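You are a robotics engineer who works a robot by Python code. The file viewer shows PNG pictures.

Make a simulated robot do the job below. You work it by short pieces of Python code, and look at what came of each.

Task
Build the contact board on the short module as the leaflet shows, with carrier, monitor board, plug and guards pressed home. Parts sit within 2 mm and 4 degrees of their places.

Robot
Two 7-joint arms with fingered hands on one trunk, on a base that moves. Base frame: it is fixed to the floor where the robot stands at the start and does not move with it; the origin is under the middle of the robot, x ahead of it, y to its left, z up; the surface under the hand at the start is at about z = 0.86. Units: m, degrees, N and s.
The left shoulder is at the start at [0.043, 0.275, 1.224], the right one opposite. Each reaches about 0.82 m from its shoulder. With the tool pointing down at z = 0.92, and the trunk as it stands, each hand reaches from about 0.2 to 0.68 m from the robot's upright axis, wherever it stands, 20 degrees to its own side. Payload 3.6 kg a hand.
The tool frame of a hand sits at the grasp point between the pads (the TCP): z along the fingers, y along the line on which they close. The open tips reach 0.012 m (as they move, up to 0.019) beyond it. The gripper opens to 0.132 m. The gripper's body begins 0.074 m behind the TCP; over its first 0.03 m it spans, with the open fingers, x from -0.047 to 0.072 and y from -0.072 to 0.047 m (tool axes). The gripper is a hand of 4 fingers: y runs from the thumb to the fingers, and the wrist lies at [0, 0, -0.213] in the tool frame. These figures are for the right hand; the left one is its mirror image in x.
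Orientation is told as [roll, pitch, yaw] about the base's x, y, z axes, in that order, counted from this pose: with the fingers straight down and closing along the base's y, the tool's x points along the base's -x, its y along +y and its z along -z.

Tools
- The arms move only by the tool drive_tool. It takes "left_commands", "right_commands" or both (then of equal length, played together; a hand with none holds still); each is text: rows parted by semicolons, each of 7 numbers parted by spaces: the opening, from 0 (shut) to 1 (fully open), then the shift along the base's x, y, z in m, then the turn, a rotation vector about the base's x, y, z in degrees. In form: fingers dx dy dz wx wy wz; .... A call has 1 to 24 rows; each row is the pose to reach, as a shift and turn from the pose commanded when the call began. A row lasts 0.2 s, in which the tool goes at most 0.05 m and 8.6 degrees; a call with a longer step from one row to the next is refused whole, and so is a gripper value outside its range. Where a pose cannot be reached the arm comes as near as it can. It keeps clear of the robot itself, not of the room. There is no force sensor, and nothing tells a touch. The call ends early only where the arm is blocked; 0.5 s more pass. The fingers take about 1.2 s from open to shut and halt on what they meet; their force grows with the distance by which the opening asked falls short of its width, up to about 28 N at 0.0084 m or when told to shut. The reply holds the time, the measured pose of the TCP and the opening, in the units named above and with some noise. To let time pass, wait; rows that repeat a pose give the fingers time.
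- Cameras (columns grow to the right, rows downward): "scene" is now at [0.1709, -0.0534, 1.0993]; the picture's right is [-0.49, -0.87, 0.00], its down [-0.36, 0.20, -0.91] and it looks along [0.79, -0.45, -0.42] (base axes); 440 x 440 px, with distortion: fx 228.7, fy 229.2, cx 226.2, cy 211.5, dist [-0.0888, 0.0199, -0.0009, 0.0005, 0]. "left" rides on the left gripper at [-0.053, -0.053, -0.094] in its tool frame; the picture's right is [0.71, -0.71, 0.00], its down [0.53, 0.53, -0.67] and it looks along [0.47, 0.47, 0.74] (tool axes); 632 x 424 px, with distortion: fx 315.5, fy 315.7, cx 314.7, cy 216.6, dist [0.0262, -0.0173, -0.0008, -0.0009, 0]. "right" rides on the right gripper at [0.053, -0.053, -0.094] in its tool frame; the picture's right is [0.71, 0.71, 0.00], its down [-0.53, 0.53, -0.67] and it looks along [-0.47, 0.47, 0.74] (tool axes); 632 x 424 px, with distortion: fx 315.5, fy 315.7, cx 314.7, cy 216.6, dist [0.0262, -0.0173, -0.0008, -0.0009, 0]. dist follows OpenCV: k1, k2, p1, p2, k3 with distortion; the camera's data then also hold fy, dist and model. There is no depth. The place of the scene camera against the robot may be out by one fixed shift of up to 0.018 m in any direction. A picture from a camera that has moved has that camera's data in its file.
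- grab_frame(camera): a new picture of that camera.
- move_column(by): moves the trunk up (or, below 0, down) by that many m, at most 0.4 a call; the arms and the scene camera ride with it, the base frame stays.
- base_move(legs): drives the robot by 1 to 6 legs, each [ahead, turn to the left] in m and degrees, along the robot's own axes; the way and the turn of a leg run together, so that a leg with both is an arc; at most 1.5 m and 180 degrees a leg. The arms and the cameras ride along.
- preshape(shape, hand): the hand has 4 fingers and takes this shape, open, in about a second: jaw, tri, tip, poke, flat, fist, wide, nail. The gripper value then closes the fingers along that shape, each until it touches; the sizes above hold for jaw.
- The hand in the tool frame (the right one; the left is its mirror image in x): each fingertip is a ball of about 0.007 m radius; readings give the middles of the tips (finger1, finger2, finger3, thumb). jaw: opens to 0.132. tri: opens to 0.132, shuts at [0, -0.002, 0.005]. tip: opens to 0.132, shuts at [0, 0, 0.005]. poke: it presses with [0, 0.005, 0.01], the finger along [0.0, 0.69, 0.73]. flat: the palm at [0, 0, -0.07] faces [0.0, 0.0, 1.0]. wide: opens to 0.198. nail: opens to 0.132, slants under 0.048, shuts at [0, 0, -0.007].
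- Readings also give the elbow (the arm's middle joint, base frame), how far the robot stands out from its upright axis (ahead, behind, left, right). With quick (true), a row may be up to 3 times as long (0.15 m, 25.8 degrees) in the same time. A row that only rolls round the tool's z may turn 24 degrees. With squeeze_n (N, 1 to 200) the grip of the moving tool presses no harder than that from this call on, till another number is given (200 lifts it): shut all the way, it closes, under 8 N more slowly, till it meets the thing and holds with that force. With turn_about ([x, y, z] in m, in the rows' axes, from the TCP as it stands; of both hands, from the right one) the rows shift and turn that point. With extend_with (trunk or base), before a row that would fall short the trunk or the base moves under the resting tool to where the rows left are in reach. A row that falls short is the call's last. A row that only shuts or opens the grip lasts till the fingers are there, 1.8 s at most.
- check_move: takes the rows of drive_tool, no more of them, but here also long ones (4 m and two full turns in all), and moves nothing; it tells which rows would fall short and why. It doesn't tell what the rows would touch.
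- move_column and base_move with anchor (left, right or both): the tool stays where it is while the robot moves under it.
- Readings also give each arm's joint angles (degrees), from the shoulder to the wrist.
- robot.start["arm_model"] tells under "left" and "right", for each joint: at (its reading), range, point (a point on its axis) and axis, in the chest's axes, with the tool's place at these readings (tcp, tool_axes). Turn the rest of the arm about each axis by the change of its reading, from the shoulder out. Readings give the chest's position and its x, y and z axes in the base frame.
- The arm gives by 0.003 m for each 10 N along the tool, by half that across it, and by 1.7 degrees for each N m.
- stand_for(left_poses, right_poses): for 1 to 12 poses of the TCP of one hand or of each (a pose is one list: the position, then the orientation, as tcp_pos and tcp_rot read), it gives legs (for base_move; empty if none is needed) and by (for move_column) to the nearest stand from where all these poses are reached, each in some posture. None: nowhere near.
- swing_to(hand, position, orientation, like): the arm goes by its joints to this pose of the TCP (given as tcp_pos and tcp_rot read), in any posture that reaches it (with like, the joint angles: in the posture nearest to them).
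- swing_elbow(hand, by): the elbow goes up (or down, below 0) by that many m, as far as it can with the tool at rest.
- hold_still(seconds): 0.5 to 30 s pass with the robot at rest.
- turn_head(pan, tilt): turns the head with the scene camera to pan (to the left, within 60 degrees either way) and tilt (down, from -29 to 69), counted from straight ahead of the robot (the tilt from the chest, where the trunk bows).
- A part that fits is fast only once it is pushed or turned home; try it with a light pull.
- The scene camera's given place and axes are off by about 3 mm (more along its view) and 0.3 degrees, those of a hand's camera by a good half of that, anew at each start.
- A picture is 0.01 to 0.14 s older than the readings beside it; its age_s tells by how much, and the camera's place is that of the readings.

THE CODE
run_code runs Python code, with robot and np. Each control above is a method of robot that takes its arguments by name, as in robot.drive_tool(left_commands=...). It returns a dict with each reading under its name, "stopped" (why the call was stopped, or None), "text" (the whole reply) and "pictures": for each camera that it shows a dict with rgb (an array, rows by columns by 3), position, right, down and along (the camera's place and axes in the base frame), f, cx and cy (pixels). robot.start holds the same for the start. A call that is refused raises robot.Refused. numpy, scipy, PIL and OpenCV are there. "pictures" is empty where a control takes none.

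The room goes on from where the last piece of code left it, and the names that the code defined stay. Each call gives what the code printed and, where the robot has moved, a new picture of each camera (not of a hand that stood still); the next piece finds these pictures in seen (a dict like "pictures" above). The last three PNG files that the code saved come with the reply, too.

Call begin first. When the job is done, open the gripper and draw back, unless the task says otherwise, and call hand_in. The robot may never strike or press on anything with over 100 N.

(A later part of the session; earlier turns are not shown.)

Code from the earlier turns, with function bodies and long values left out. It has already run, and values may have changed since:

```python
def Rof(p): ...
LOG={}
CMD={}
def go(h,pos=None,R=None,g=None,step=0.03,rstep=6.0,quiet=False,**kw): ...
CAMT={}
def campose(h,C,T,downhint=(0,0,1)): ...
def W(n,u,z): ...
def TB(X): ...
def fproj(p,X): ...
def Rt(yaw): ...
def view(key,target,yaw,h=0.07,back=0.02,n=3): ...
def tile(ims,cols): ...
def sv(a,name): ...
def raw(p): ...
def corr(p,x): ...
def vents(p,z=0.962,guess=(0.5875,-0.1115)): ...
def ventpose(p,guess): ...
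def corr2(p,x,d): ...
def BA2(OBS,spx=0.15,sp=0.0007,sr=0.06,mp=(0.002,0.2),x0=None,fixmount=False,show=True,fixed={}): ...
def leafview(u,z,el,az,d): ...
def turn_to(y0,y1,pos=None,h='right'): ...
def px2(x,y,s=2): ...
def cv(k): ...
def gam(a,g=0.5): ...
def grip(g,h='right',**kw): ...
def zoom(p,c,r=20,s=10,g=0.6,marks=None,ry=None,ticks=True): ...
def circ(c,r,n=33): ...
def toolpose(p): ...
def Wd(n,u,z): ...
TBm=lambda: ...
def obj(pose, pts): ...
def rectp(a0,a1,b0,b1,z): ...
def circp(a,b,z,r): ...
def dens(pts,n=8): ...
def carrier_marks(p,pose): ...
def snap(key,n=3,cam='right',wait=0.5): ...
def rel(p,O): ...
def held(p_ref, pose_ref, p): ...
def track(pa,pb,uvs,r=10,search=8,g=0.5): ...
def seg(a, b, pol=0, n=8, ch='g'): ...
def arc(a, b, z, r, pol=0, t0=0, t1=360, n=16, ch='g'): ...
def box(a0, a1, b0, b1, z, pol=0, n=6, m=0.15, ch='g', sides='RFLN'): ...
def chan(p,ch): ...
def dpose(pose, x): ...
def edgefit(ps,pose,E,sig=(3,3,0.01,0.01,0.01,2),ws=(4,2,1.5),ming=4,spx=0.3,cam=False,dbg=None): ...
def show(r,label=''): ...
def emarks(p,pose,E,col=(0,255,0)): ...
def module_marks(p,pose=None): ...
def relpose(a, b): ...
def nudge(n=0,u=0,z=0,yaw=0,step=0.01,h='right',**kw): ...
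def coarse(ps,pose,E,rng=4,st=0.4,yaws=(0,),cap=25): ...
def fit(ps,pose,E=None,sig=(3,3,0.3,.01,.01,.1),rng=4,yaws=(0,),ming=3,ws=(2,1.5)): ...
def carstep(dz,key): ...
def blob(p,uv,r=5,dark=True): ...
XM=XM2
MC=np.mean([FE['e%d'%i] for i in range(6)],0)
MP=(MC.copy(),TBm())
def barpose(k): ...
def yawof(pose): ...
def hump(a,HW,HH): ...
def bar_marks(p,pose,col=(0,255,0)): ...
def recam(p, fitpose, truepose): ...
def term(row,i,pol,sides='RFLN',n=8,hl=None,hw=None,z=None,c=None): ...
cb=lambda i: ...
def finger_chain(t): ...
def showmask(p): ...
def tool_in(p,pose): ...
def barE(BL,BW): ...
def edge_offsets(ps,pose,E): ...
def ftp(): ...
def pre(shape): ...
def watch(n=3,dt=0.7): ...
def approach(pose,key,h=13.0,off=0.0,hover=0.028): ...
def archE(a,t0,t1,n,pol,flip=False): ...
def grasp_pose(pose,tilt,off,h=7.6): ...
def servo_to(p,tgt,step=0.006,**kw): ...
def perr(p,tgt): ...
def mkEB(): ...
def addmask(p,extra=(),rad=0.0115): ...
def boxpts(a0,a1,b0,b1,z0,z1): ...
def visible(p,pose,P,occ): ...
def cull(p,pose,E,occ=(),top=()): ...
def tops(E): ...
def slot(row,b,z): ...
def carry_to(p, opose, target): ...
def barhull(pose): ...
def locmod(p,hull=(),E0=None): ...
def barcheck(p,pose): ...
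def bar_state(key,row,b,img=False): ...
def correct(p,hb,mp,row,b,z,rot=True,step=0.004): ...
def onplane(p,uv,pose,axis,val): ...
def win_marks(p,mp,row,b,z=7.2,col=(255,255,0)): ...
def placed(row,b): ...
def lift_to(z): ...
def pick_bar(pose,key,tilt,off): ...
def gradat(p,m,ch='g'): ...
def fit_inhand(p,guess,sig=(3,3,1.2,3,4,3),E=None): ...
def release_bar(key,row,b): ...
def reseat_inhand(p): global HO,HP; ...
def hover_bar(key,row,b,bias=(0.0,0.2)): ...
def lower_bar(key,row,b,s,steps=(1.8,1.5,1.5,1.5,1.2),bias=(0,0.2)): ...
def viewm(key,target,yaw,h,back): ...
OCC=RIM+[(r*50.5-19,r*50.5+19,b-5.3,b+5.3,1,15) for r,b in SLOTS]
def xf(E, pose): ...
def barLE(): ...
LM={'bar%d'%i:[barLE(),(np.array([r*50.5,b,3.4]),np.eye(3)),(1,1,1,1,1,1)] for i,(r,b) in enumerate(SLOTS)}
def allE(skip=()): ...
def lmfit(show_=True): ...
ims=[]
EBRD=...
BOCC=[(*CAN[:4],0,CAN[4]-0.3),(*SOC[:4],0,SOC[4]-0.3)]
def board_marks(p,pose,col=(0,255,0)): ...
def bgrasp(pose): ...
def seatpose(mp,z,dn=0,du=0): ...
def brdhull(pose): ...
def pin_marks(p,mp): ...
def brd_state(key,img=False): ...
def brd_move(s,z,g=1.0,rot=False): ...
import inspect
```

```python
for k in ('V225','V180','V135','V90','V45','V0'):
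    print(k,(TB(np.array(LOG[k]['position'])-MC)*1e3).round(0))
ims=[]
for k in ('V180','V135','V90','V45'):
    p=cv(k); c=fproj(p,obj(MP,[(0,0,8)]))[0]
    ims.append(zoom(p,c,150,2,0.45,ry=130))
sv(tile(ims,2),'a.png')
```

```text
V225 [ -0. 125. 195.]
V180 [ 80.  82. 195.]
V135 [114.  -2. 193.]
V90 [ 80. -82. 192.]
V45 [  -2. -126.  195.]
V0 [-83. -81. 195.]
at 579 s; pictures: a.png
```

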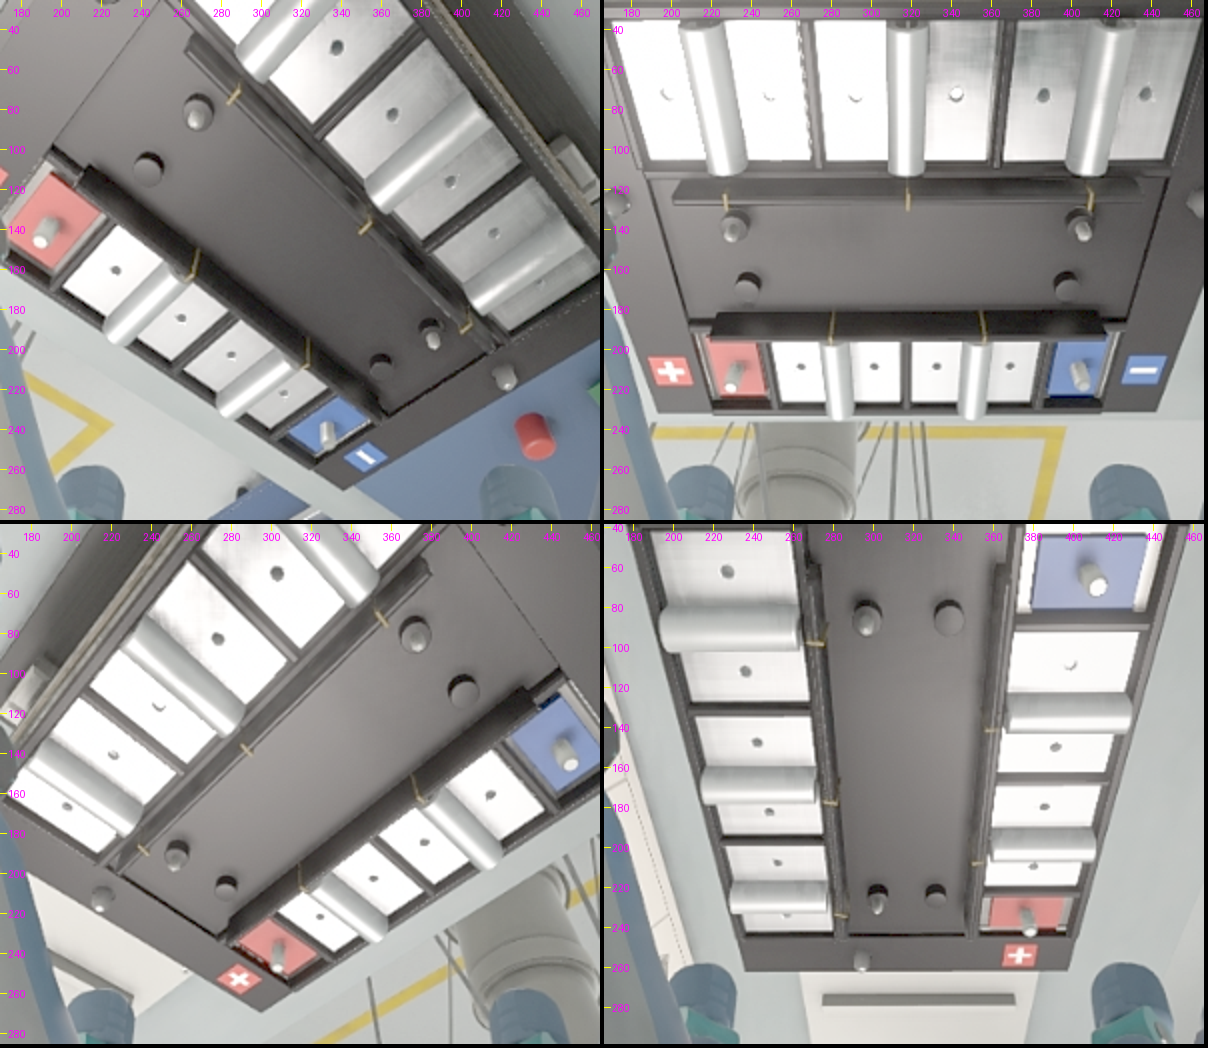

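```python
pre('jaw'); grip(1.0,squeeze_n=200)
def samepose(k):
    p=LOG[k]; Rc=Rof(p); R=Rc@CAMT['right'][1].T
    return np.array(p['position'])-R@CAMT['right'][0],R
for k in ('V225','V180','V135','V90','V45','V0'):
    t,R=samepose(k); print(k,(TB(t-MC)*1e3).round(0),R[:,2].round(3))
```

```text
pre jaw 580.2 0.129 [[74.3, 0.2, 4.6], [0.2, 72.4, 5.7], [-74.1, 0.6, 4.9], [-0.1, -71.7, 5.1]]
grip 1.0 t 580.5 w 0.1315 [[0.0729, 0.0003, 0.0048], [0.0001, 0.073, 0.005], [-0.0728, 0.0005, 0.0044], [0.0004, -0.0734, 0.0048]]
V225 [ -2.  50. 101.] [-0.01  -0.002 -1.   ]
V180 [ 27.  30. 100.] [-0.006  0.003 -1.   ]
V135 [39. -1. 98.] [-0.005  0.005 -1.   ]
V90 [ 27. -28.  98.] [-0.002  0.007 -1.   ]
V45 [ -1. -51. 100.] [ 0.003  0.005 -1.   ]
V0 [-30. -28. 100.] [ 0.003  0.003 -1.   ]
at 581 s; pictures: scene, right
```

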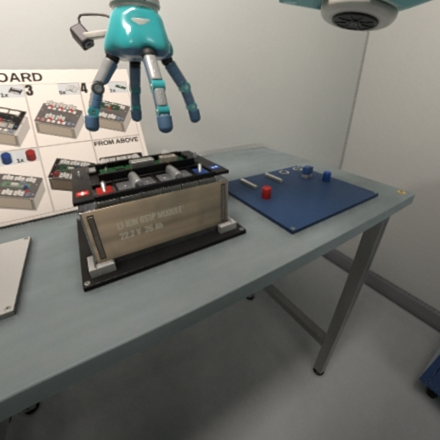

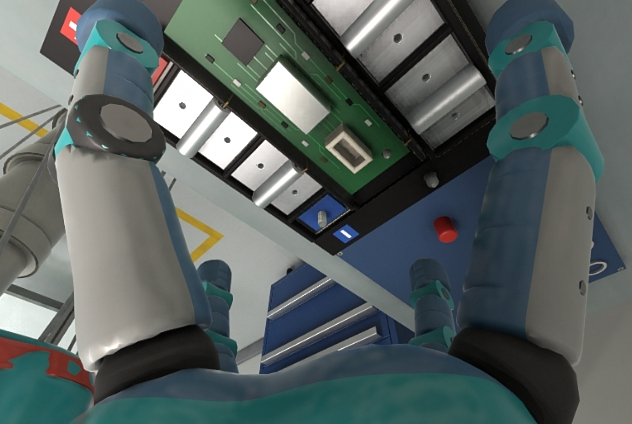

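```python
for yaw,back in ((225,0.05),(180,0.035),(135,0.03),(90,0.035),(45,0.05),(0,0.035)):
    p=viewm('W%d'%yaw,MC,yaw,0.075,back-0.015)
ims=[]
for k in ('W180','W135','W90','W45'):
    p=corr(LOG[k],XM); c=fproj(p,obj(MP,[(0,0,8)]))[0]
    ims.append(zoom(p,c,160,2,0.5,ry=140))
sv(tile(ims,2),'a.png')
```

```text
right t 582.6 pos [0.5346, -0.2595, 1.0374] rot [-0.1, -0.2, -152.0] w 0.1315 J [80.1, 46.9, -60.1, 91.2, -90.3, 99.7, -65.2] stop None
right t 584.7 pos [0.542, -0.2832, 1.0383] rot [0.2, -0.2, 163.2] w 0.1315 J [79.5, 49.0, -59.8, 89.4, -90.3, 99.8, -24.3] stop None
right t 586.7 pos [0.5373, -0.2987, 1.0366] rot [0.1, -0.1, 118.2] w 0.1315 J [78.5, 51.1, -59.4, 90.4, -90.3, 99.4, 19.4] stop None
right t 588.7 pos [0.5337, -0.3105, 1.0398] rot [0.2, 0.0, 73.2] w 0.1315 J [77.7, 53.2, -58.9, 91.5, -89.7, 99.5, 63.3] stop None
right t 590.8 pos [0.5138, -0.3256, 1.0387] rot [0.1, 0.0, 28.1] w 0.1315 J [75.8, 57.6, -58.0, 97.1, -88.8, 99.2, 109.5] stop None
right t 592.9 pos [0.506, -0.303, 1.0377] rot [0.0, -0.1, -16.8] w 0.1315 J [76.7, 55.8, -58.5, 99.6, -88.7, 99.2, 158.9] stop None
at 593 s; pictures: scene, right, a.png
```

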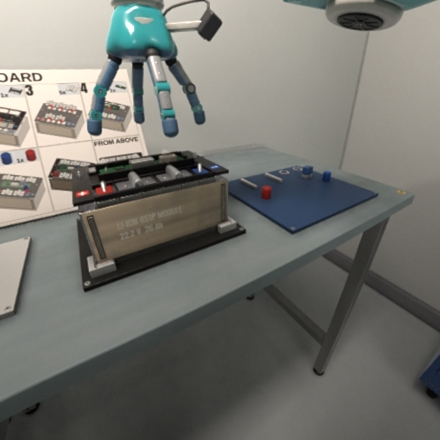

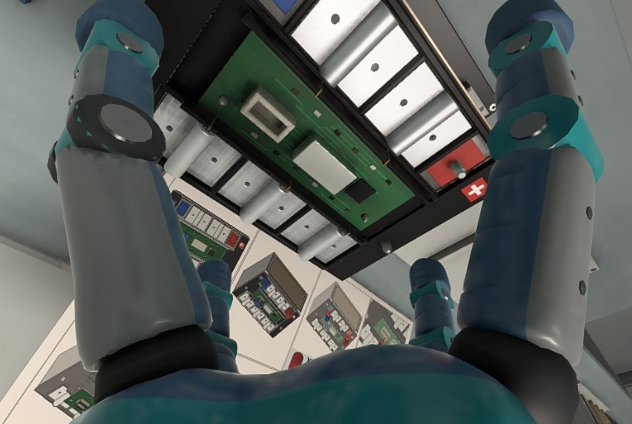

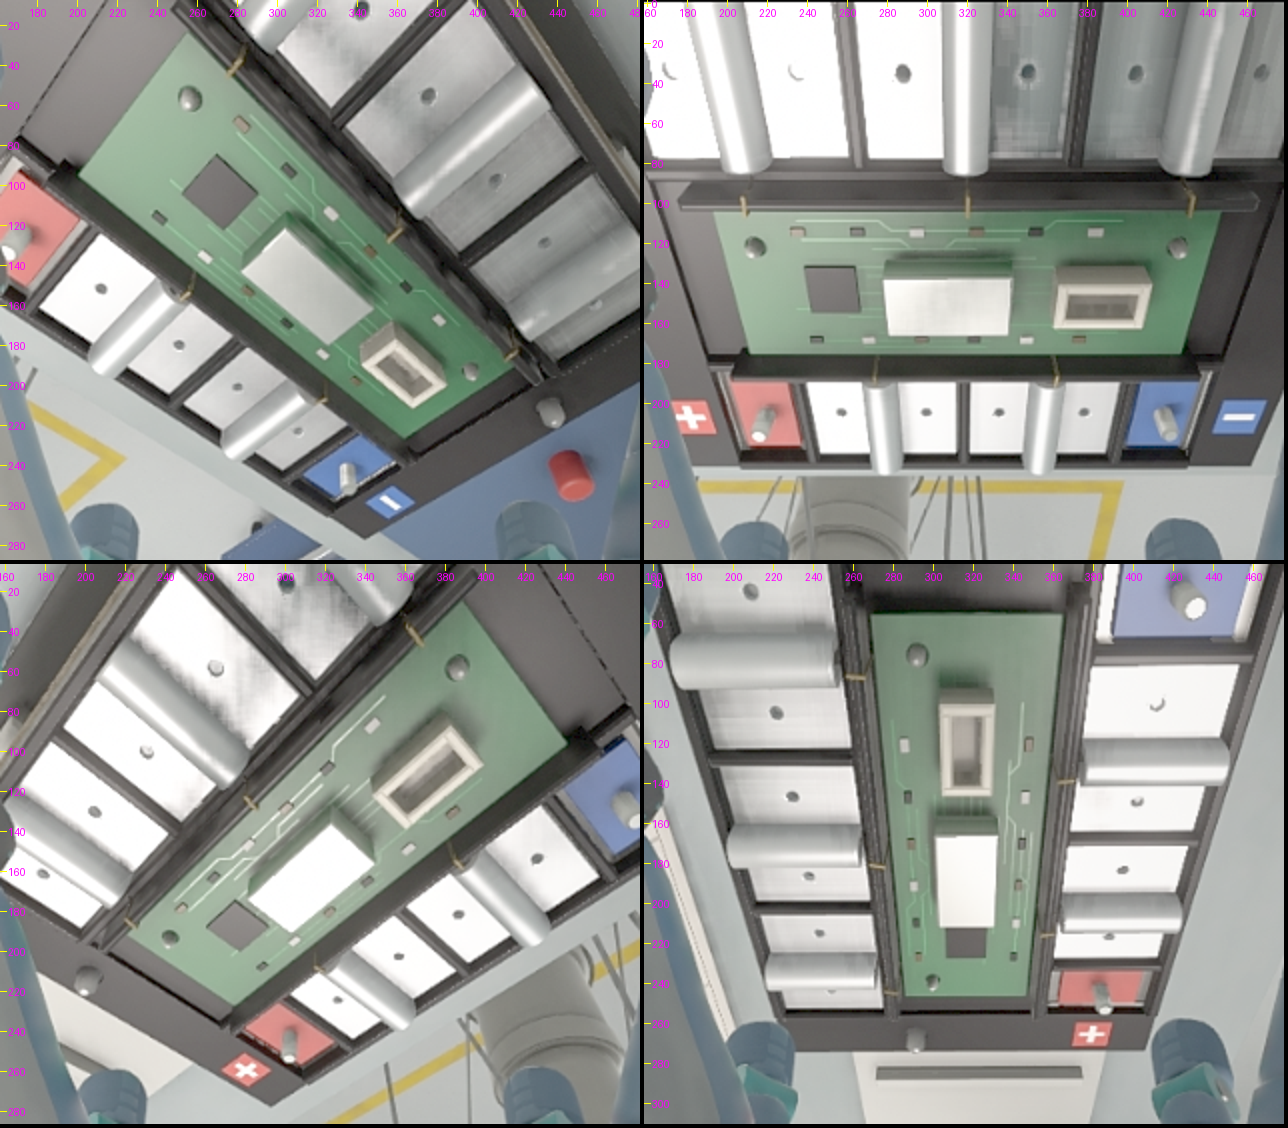

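```python
def regmod(p,extra=(),sig=(3,3,2,.3,.3,.3)):
    # returns copy of picture with camera moved so that module is at MP exactly
    q=dict(p)
    if 'ft' in q and 'tcp' in q: addmask(q,extra)
    else:
        try: addmask(q,extra)
        except Exception as e: q['mask']=np.zeros(q['rgb'].shape[:2],np.uint8); q['mask'][250:]=1
    E=cull(q,MP,allE(),OCC); rm=fit(q,MP,E,sig=sig,rng=3.2); mp=rm[0]
    Rr=MP[1]@mp[1].T
    q['position']=MP[0]+Rr@(np.array(q['position'])-mp[0])
    for k in('right','down','along'): q[k]=Rr@np.array(q[k])
    return q,rm[1]
WV={}
for k in ('W225','W180','W135','W90','W45','W0'):
    q,i=regmod(corr(LOG[k],XM)); WV[k]=q; print(k,i['x'].round(2),i['n'],round(i['med'],2))
b0=seatpose(MP,9.8)
ps=[(q,cull(q,b0,EBRD,BOCC)) for q in WV.values()]
r=edgefit(ps,b0,None,sig=(2,2,2,2,2,2),ws=(2.5,1.5,1.2),ming=3)
print(relpose(r[0],seatpose(MP,0)),r[1]['n'],r[1]['med'],r[1]['sd'].round(2),r[1]['per'])
BRD=r[0]
ims=[]
for k in ('W180','W135','W90','W45'):
    p=WV[k]; c=fproj(p,obj(MP,[(0,0,8)]))[0]
    ims.append(zoom(p,c,115,3,0.5,ry=100,marks=board_marks(p,BRD)))
sv(tile(ims,2),'a.png')
```

```text
W225 [ 0.82 -0.05 -0.02 -0.12 -0.2   0.39] 255 0.2
W180 [ 0.72  0.8  -0.58 -0.11  0.17  0.2 ] 222 0.25
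W135 [-0.32  0.11  0.16  0.    0.06  0.32] 251 0.23
W90 [0.02 0.42 0.53 0.28 0.09 0.18] 215 0.22
W45 [-0.22  1.4  -0.43  0.14  0.18  0.35] 245 0.22
W0 [-0.34  1.16 -0.14  0.09  0.08  0.24] 220 0.19
[-0.18  0.12 10.33  0.04  0.11  0.17] 767 0.3880325002948343 [0.02 0.01 0.03 0.03 0.1  0.03] {0: (0.95, 40), 1: (0.61, 40), 2: (0.2, 58), 3: (0.66, 56), 4: (-0.15, 48), 5: (-0.04, 43), 6: (-0.12, 48), 7: (-0.31, 48), 8: (-0.18, 41), 9: (-0.28, 42), 10: (0.85, 15), 11: (-0.4, 30), 12: (-0.5, 56), 13: (-0.41, 60), 14: (-0.13, 12), 15: (-0.44, 11), 16: (0.23, 12), 17: (-0.02, 12), 18: (-0.32, 12), 19: (0.53, 11), 20: (-0.15, 12), 21: (-0.34, 12), 22: (-0.31, 12), 23: (-0.17, 12), 24: (-0.2, 12), 25: (0.01, 12)}
at 593 s; pictures: a.png
```

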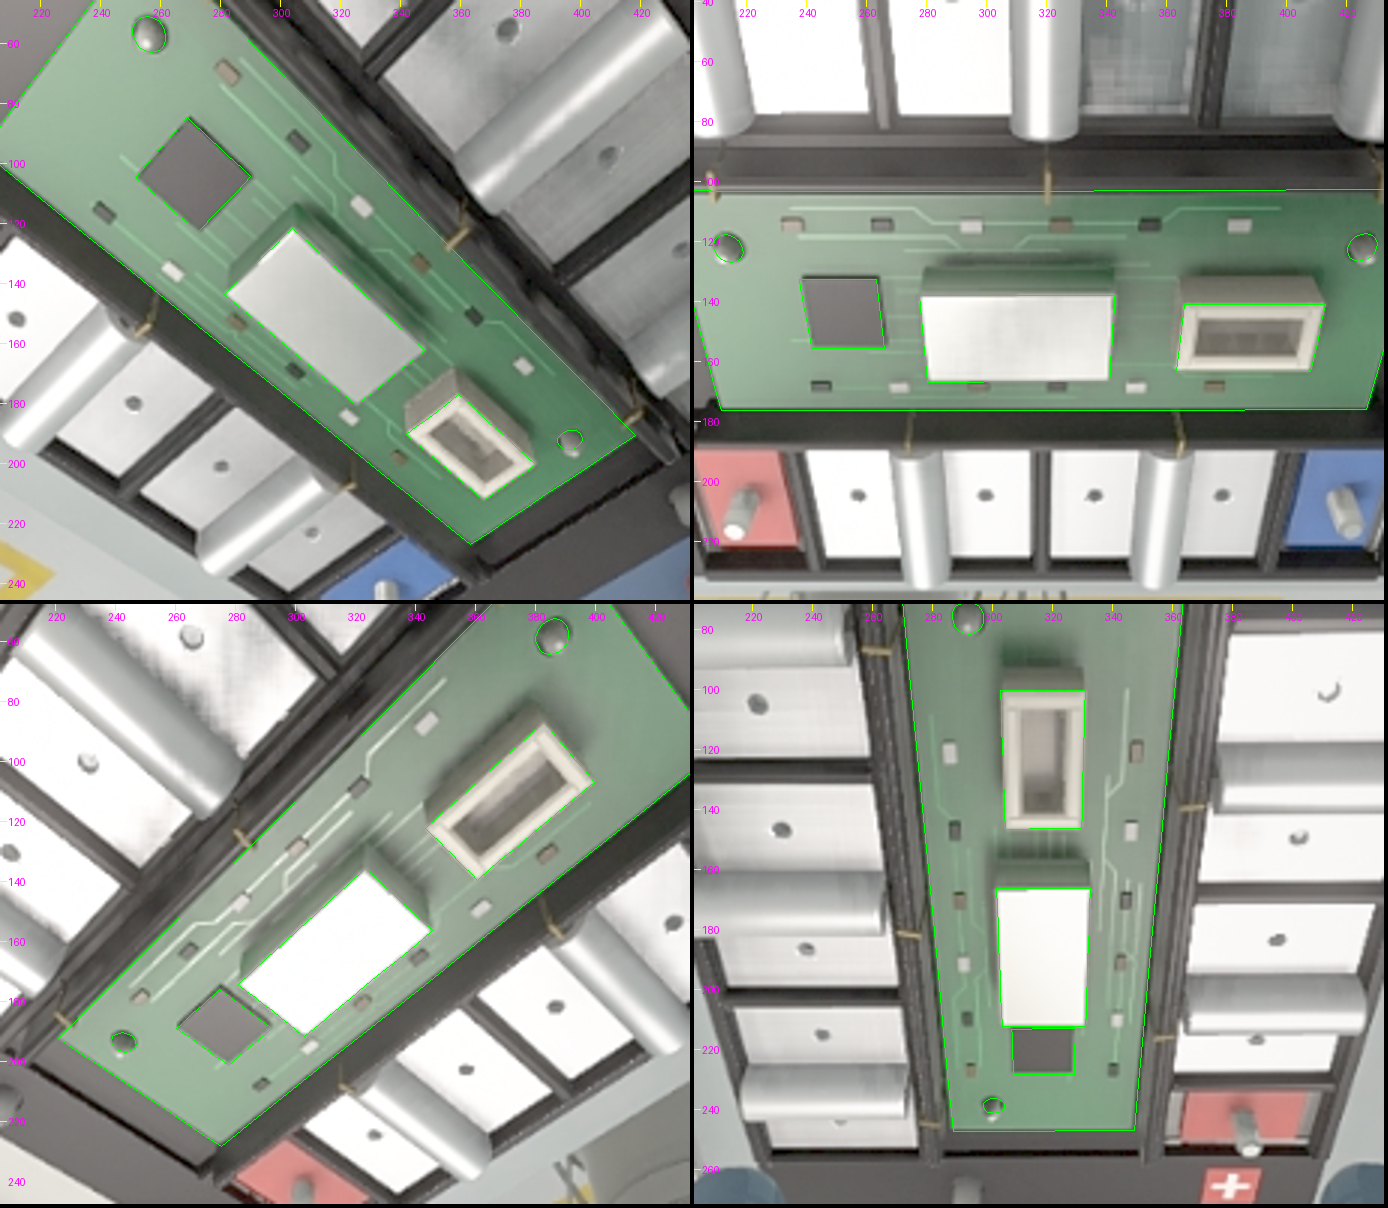

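```python
ims=[]
for k,b in (('W45',-64.8),('W225',64.8)):
    p=WV[k]; c=fproj(p,obj(BRD,[(0,b*0.93,0)]))[0]
    mk=[(fproj(p,obj(BRD,[(-22.3,b,z),(-15,b,z)])),col) for z,col in ((0,(0,255,0)),(-1.6,(255,255,0)),(-3,(255,0,0)))]
    ims.append(zoom(p,c,60,10,0.45,ry=28,marks=mk))
sv(tile(ims,1),'a.png')
ims=[]
for k in ('V225','V135','V45','V0'):
  p=cv(k)
  for u in (55.4,-56.7):
    c=fproj(p,obj(MP,[(0,u,8)]))[0]
    mk=[(fproj(p,obj(MP,circp(-12.5,u,z,4.1))),col) for z,col in ((7.5,(0,255,0)),)]
    ims.append(zoom(p,c,34,5,0.35,ry=30,marks=mk))
sv(tile(ims,4),'b.png')
print({k:(v[0] if isinstance(v[0],str) else None,np.round(v[1][0],2).tolist()) for k,v in LM.items()})
```

```text
{'bar0': (None, [51.12, 53.2, 3.21]), 'bar1': (None, [50.56, -0.31, 3.27]), 'bar2': (None, [50.24, -54.16, 3.19]), 'bar3': (None, [-51.1, 26.75, 3.15]), 'bar4': (None, [-51.39, -26.87, 3.09]), 'plus': (None, [-50.78, 91.44, 5.03]), 'minus': (None, [-51.87, -92.93, 6.35]), 'pBL': (None, [11.81, 55.39, 7.61]), 'pBR': (None, [11.3, -56.67, 7.49]), 'pFL': (None, [-12.19, 55.29, 7.72]), 'pFR': (None, [-12.64, -56.59, 7.91]), 'stL': (None, [-51.41, 66.7, 15.27]), 'stR': (None, [-51.65, -67.9, 15.63])}
at 593 s; pictures: a.png, b.png
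```

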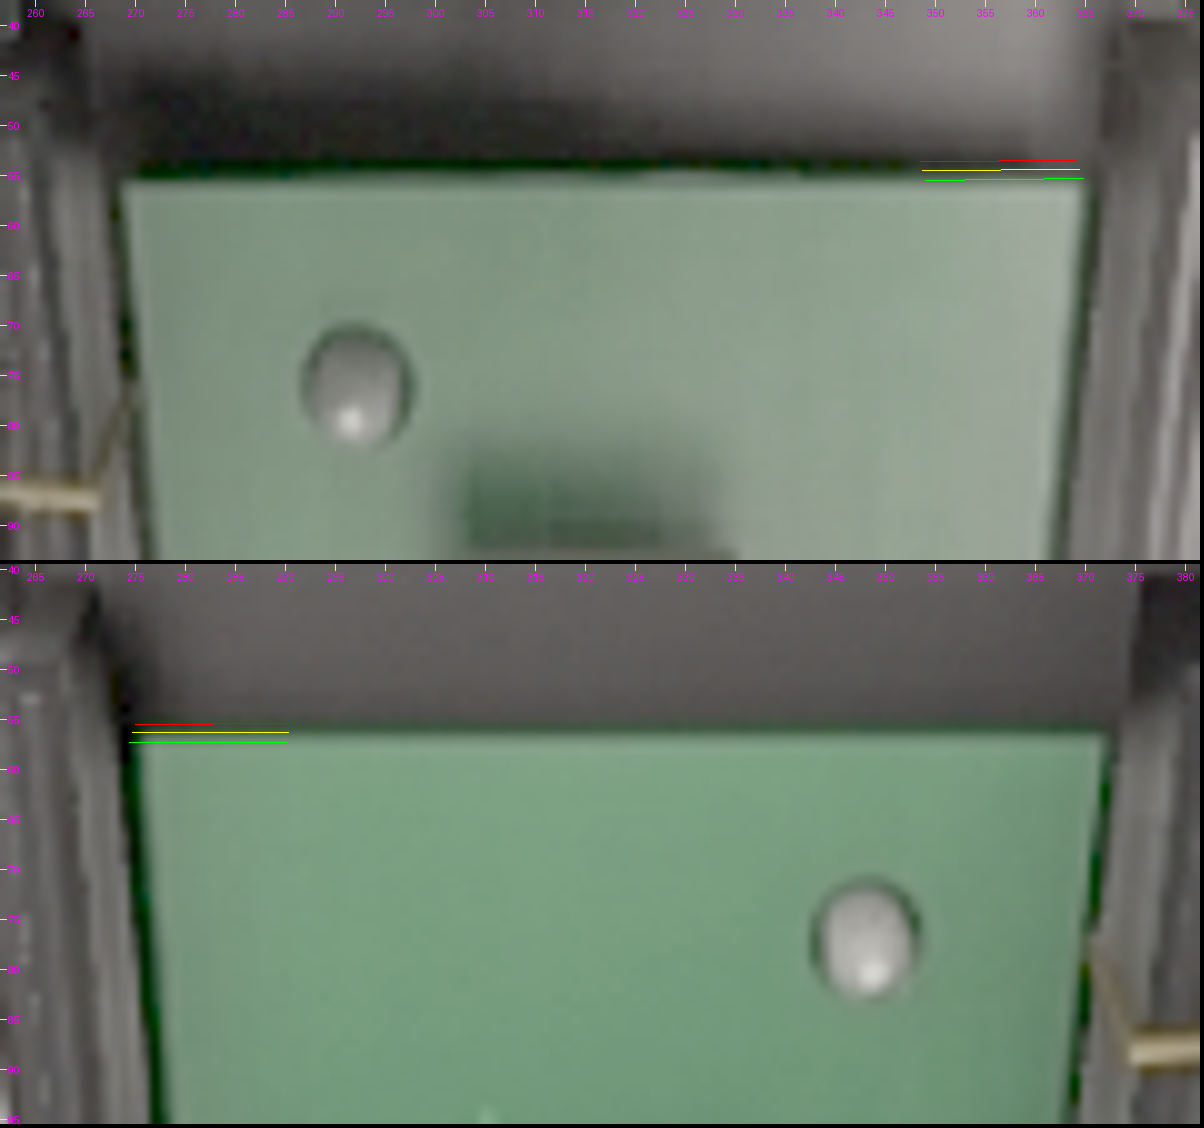

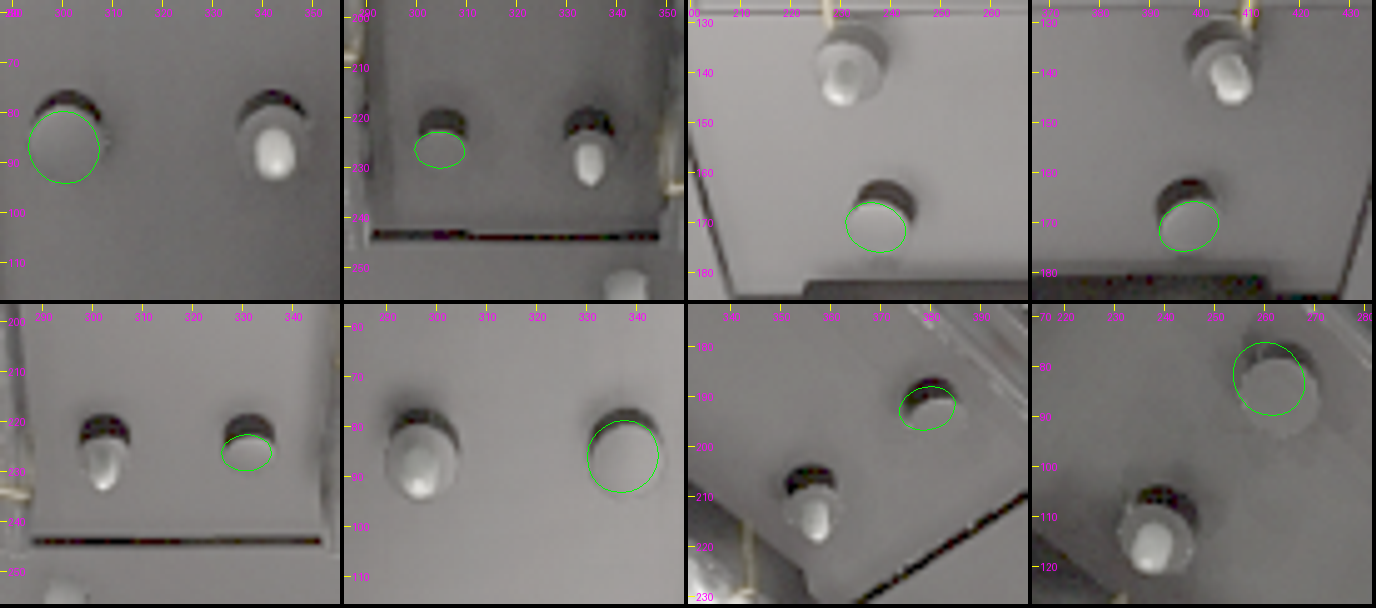

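```python
go('right',MC+Wd(-4,54,78),Rt(135),step=0.03,rstep=8,quiet=True)
grip(0.0,squeeze_n=200); watch(1)
go('right',MC+Wd(-4,54,40),Rt(135),step=0.02,quiet=True)
def state(key,img=False,extra=(),marks=None):
    p=snap(key,2); q,i=regmod(p,extra,sig=(3,3,2,.1,.1,.15))
    t,R=toolpose(q)
    tb=((t-MC)@TBm())*1e3
    print(key,'tool',tb.round(1),'cmd',(((CMD['right'][0]-MC)@TBm())*1e3).round(1),'reg',i['x'].round(1),i['n'],round(i['med'],2))
    if img: sv(zoom(q,(316,150),220,3,0.6,(marks(q) if marks else [])+emarks(q,MP,cull(q,MP,allE(),OCC),(255,0,255)),ry=150),'a.png')
    return q,tb
q,tb=state('P0',True,marks=lambda q:board_marks(q,BRD))
```

```text
grip 0.0 t 602.1 w 0.0001 [[0.0074, -0.0001, 0.0072], [-0.0004, 0.0061, 0.0069], [-0.0067, 0.0005, 0.008], [-0.0003, -0.0072, 0.0059]]
602.8 0.0001 [[5.6, 0.1, 6.5], [-0.5, 5.3, 6.2], [-3.9, 1.3, 6.4], [-0.4, -4.8, 4.5]]
P0 tool [-5.8 54.2 39. ] cmd [-4. 54. 40.] reg [ 0.7  0.8 -0.7  0.1 -0.2  0.2] 84 0.42
at 604 s; pictures: scene, right, a.png
```

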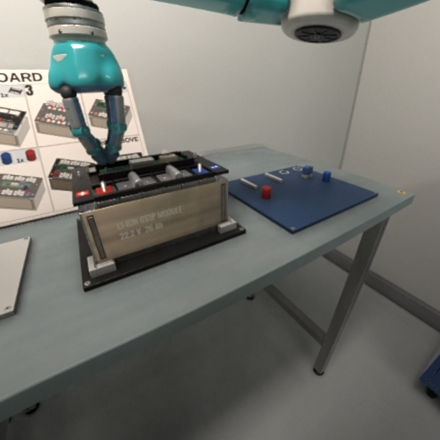

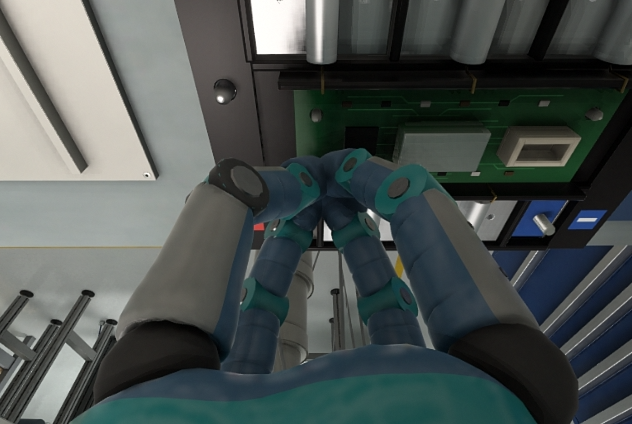

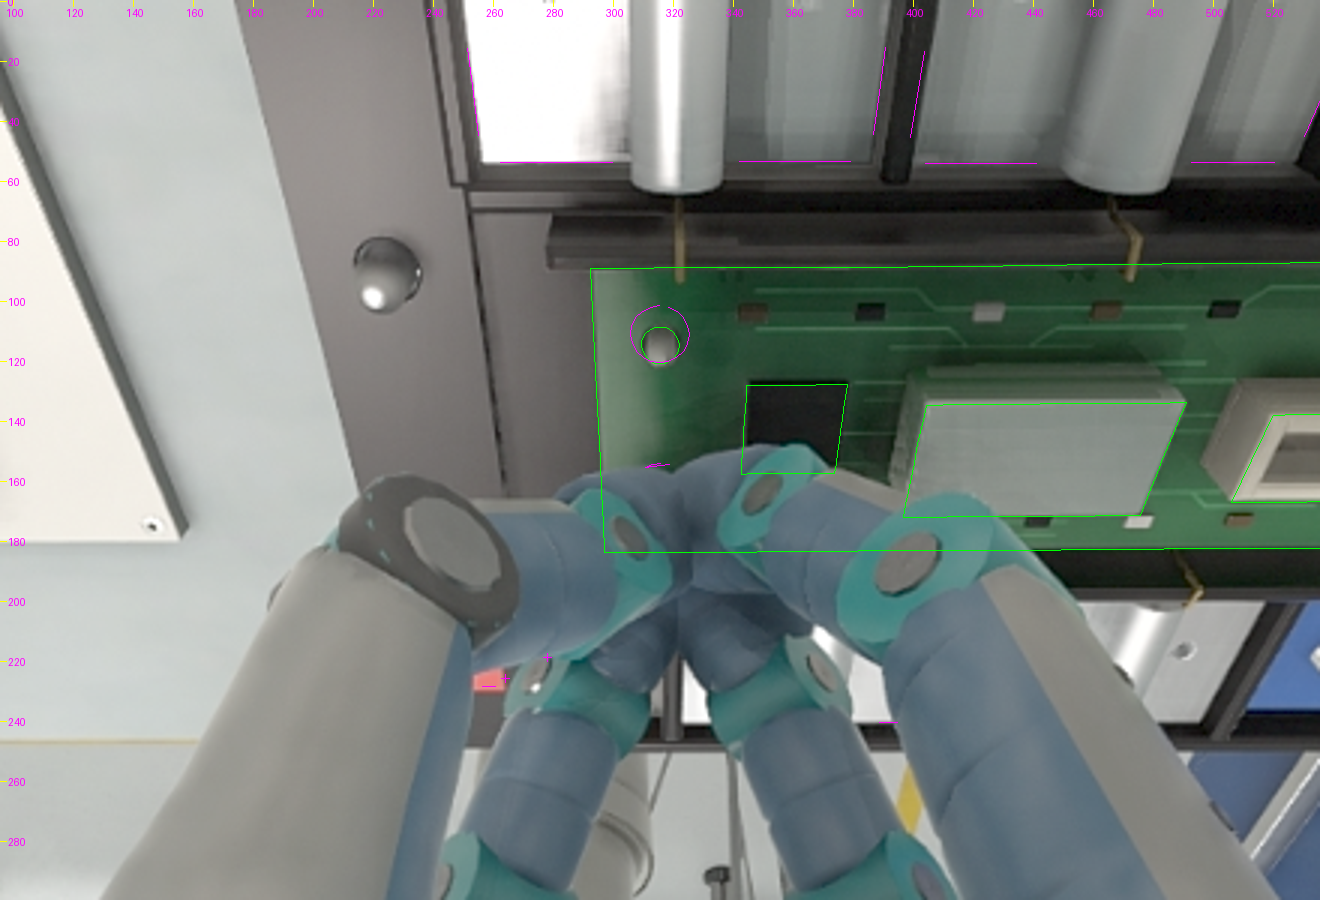

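```python
def brdz(q):
    r=fit(q,BRD,cull(q,BRD,EBRD,BOCC),sig=(.5,.5,1,1,.3,.1),rng=1.2); return relpose(r[0],BRD),r[1]['n']
nudge(2,0,-13,step=0.007); q,tb=state('P1'); print(brdz(q)); ftp()
for i in range(4):
    nudge(0,0,-3.5,step=0.004); q,tb=state('P2_%d'%i,i==3,marks=lambda q:board_marks(q,BRD)); print(brdz(q)); ftp()
```

```text
P1 tool [-3.4 55.1 26.1] cmd [-2. 54. 27.] reg [ 1.1  1.4 -0.5  0.1 -0.1  0.2] 112 0.47
(array([-0.23, -0.4 , -0.39, -0.19,  0.61,  0.25]), 66)
605.4 0.0001 [[5.6, 0.1, 6.5], [-0.5, 5.3, 6.2], [-3.9, 1.3, 6.4], [-0.4, -4.8, 4.5]]
P2_0 tool [-3.7 54.5 23.2] cmd [-2.  54.  23.5] reg [-0.1  0.9 -0.2  0.2 -0.   0.2] 112 0.42
(array([ 0.05, -0.13, -0.31, -0.41,  0.59, -0.03]), 61)
606.6 0.0001 [[5.6, 0.1, 6.5], [-0.5, 5.3, 6.2], [-3.9, 1.3, 6.4], [-0.4, -4.8, 4.5]]
P2_1 tool [-3.1 52.8 22.6] cmd [-2. 54. 20.] reg [ 0.6 -1.  -0.2  0.2 -0.1  0.1] 111 0.45
(array([-0.06, -0.27, -0.35, -0.42,  0.9 ,  0.02]), 62)
607.7 0.0001 [[5.6, 0.1, 6.5], [-0.5, 5.3, 6.2], [-3.9, 1.3, 6.4], [-0.4, -4.8, 4.5]]
P2_2 tool [-3.2 52.8 22.6] cmd [-2.  54.  16.5] reg [ 0.6 -1.  -0.   0.2 -0.1  0.2] 121 0.37
(array([-0.08, -0.27, -0.4 , -0.47,  0.69, -0.01]), 61)
608.5 0.0001 [[5.6, 0.1, 6.5], [-0.5, 5.3, 6.2], [-3.9, 1.3, 6.4], [-0.4, -4.8, 4.5]]
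P2_3 tool [-3.4 54.2 23. ] cmd [-2. 54. 13.] reg [ 0.4  0.4  0.3  0.2 -0.1  0.1] 121 0.47
(array([ 0.05, -0.18, -0.12, -0.39,  0.71,  0.07]), 61)
609.5 0.0001 [[5.6, 0.1, 6.5], [-0.5, 5.3, 6.2], [-3.9, 1.3, 6.4], [-0.4, -4.8, 4.5]]
at 609 s; pictures: scene, right, a.png
```

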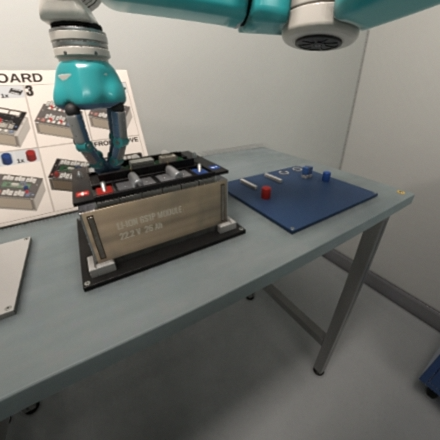

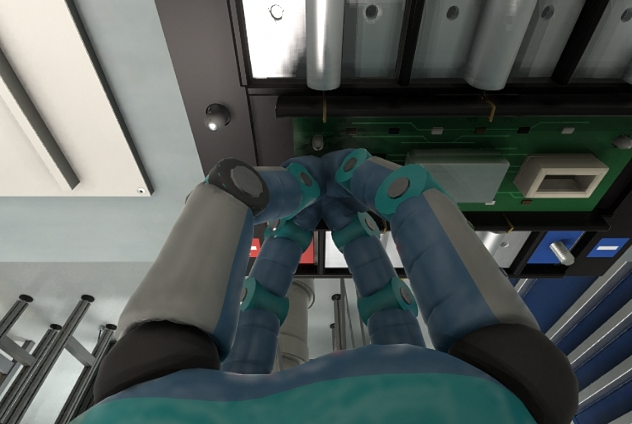

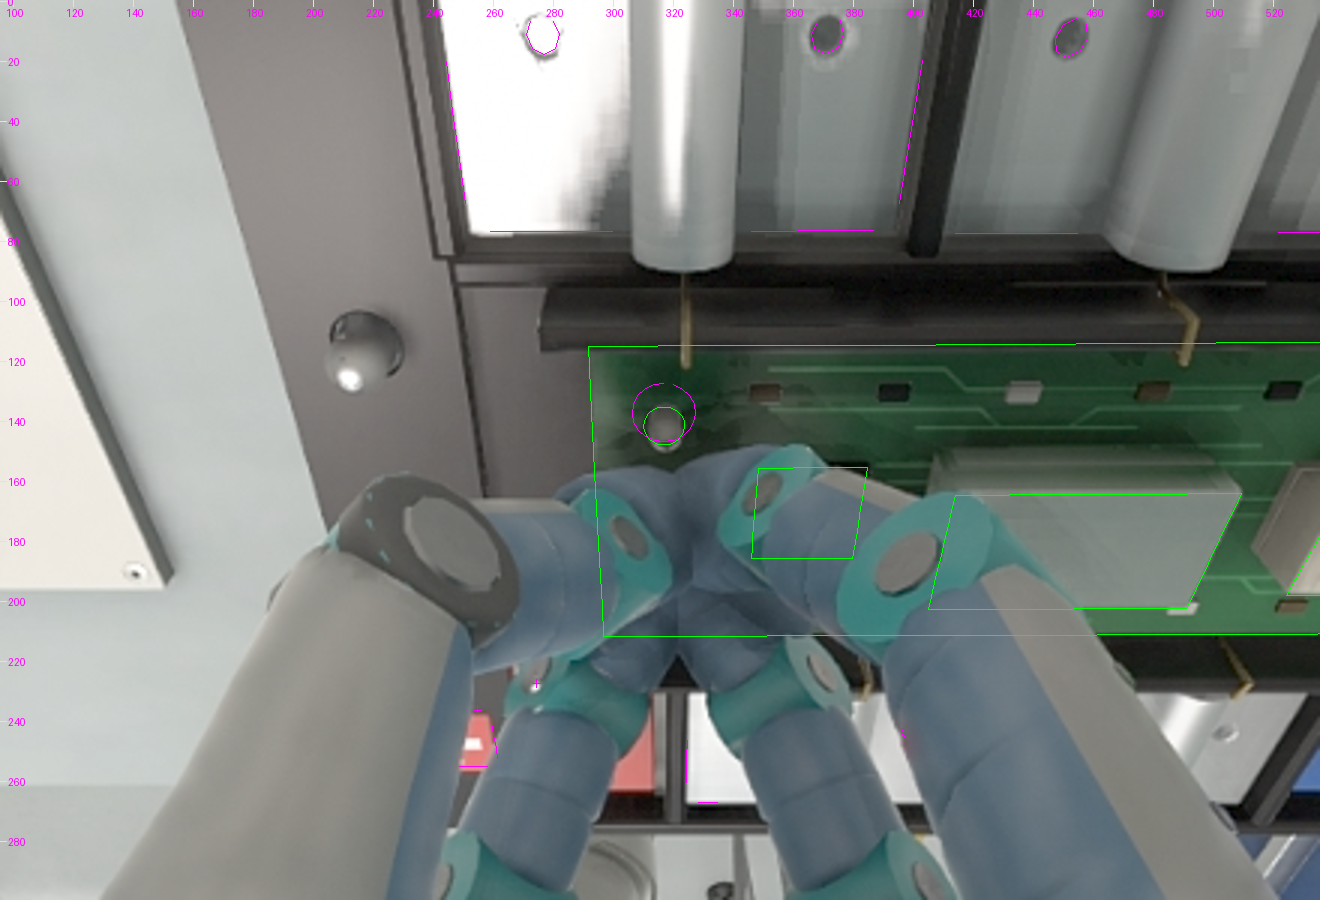

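```python
nudge(0,0,12,step=0.006); nudge(0,0,25,step=0.02)
go('right',MC+Wd(1,-41,50),Rt(135),step=0.025,quiet=True)
nudge(0,0,-13,step=0.007); q,tb=state('P3'); print(brdz(q))
for i in range(4):
    nudge(0,0,-3.6,step=0.004); q,tb=state('P4_%d'%i,i==3,marks=lambda q:board_marks(q,BRD)); print(brdz(q)); ftp()
```

```text
P3 tool [  0.5 -41.3  35.4] cmd [  1. -41.  37.] reg [ 0.8  0.1 -0.8  0.2  0.1  0.3] 125 0.45
(array([-0.42,  0.01, -0.66,  0.15, -0.18, -0.13]), 61)
P4_0 tool [ -0.6 -40.8  32.6] cmd [  1.  -41.   33.4] reg [-0.   1.1 -1.   0.2  0.   0.2] 117 0.28
(array([-0.36, -0.02, -0.64,  0.34, -0.19, -0.03]), 60)
614.7 0.0001 [[5.6, 0.1, 6.5], [-0.5, 5.3, 6.2], [-3.9, 1.3, 6.4], [-0.4, -4.8, 4.5]]
P4_1 tool [ -0.6 -40.7  32.4] cmd [  1.  -41.   29.8] reg [-0.1  1.  -0.9  0.2  0.1  0.3] 124 0.37
(array([-0.24, -0.11, -0.27,  0.08, -0.22, -0.14]), 62)
615.7 0.0001 [[5.6, 0.1, 6.5], [-0.5, 5.3, 6.2], [-3.9, 1.3, 6.4], [-0.4, -4.8, 4.5]]
P4_2 tool [  0.7 -41.9  33. ] cmd [  1.  -41.   26.2] reg [ 1.3 -0.2 -0.3  0.1  0.1  0.2] 115 0.31
(array([-0.26, -0.15, -0.32,  0.15, -0.09, -0.07]), 63)
616.7 0.0001 [[5.6, 0.1, 6.5], [-0.5, 5.3, 6.2], [-3.9, 1.3, 6.4], [-0.4, -4.8, 4.5]]
P4_3 tool [  0.7 -42.   32.8] cmd [  1.  -41.   22.6] reg [ 1.3 -0.2 -0.4  0.2  0.1  0.2] 122 0.4
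(array([-0.31, -0.02, -0.6 ,  0.32, -0.09, -0.1 ]), 63)
617.6 0.0001 [[5.6, 0.1, 6.5], [-0.5, 5.3, 6.2], [-3.9, 1.3, 6.4], [-0.4, -4.8, 4.5]]
at 618 s; pictures: scene, right, a.png
```

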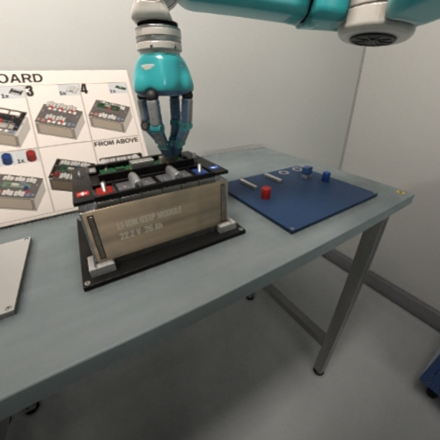

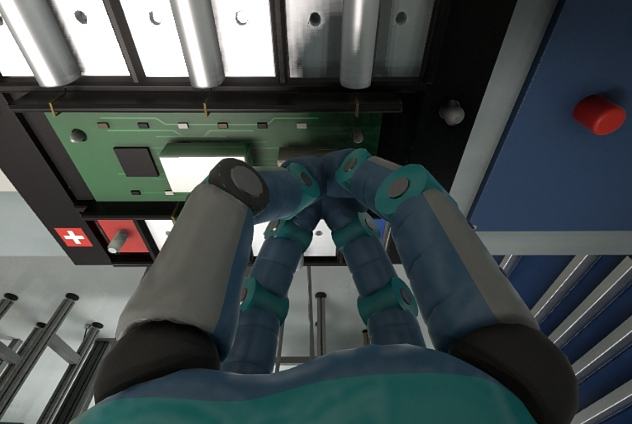

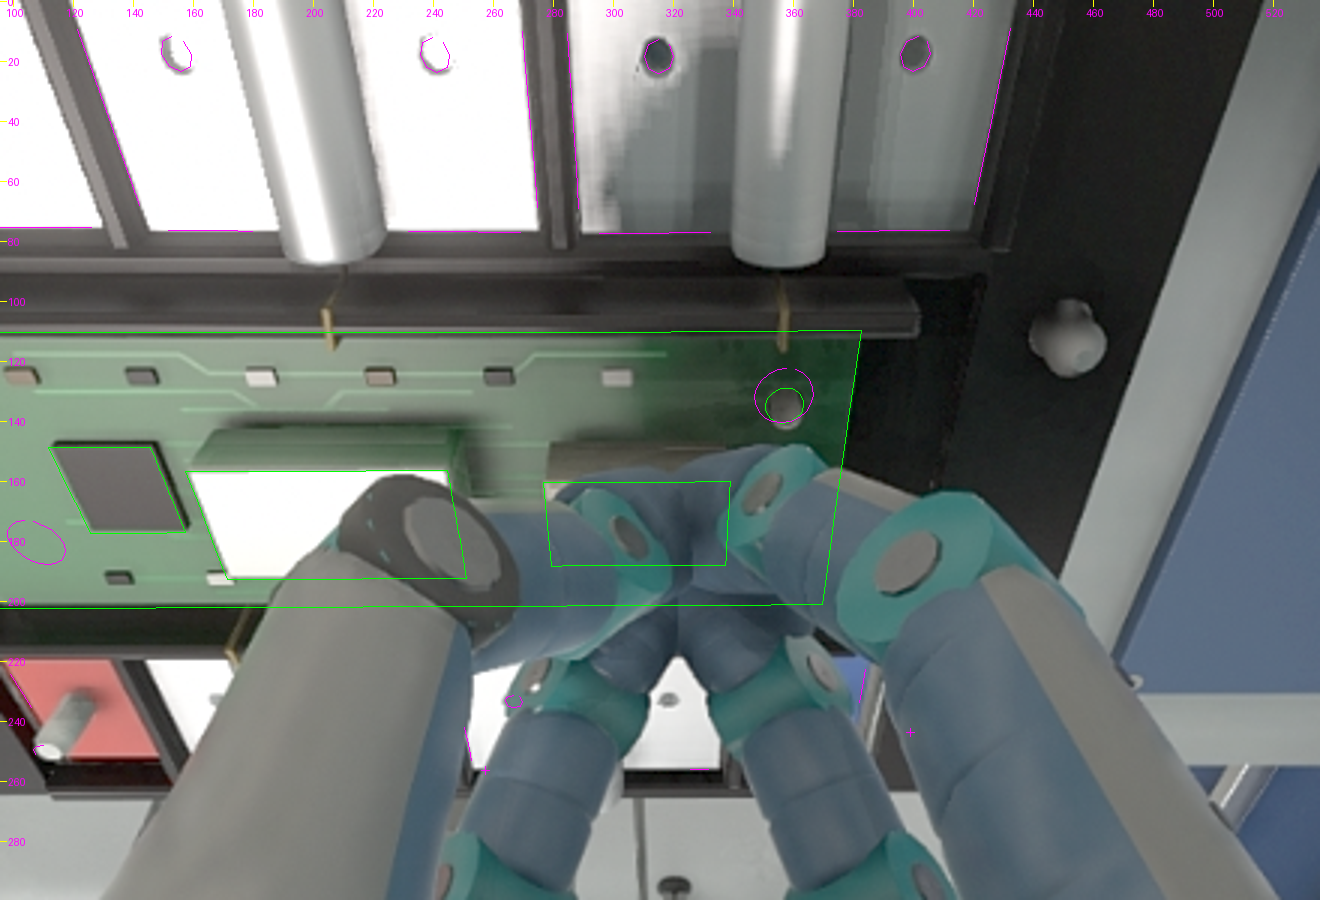

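```python
nudge(0,0,12,step=0.006); lift_to(1.04); grip(1.0)
PL0=W(0.609,-0.545,0.893)
go('right',W(0.60,-0.40,1.04),Rt(135),step=0.035,quiet=True)
for yaw in (135,180,225):
    p=viewm('PG%d'%yaw,PL0,yaw,0.045,0.01)
ims=[]
for k in ('PG135','PG180','PG225'):
    p=corr(LOG[k],XM); c=fproj(p,PL0)[0]
    ims.append(zoom(p,c,55,6,0.55))
sv(tile(ims,2),'a.png')
```

```text
grip 1.0 t 620.5 w 0.1309 [[0.0731, -0.0002, 0.0053], [0.0005, 0.0725, 0.0049], [-0.0722, 0.0003, 0.0059], [0.0, -0.0729, 0.0047]]
right t 624.7 pos [0.4338, -0.7014, 0.9383] rot [0.1, -0.2, 118.1] w 0.131 J [50.7, 81.9, -55.9, 62.9, -85.7, 82.1, -43.4] stop None
right t 626.7 pos [0.4332, -0.6924, 0.9385] rot [-0.1, -0.1, 163.0] w 0.131 J [49.9, 82.5, -54.8, 65.4, -86.0, 82.2, -86.3] stop None
right t 628.8 pos [0.4292, -0.6895, 0.9393] rot [-0.2, -0.1, -151.8] w 0.131 J [48.4, 83.7, -53.7, 68.2, -85.9, 82.0, -130.1] stop None
at 629 s; pictures: scene, right, a.png
```

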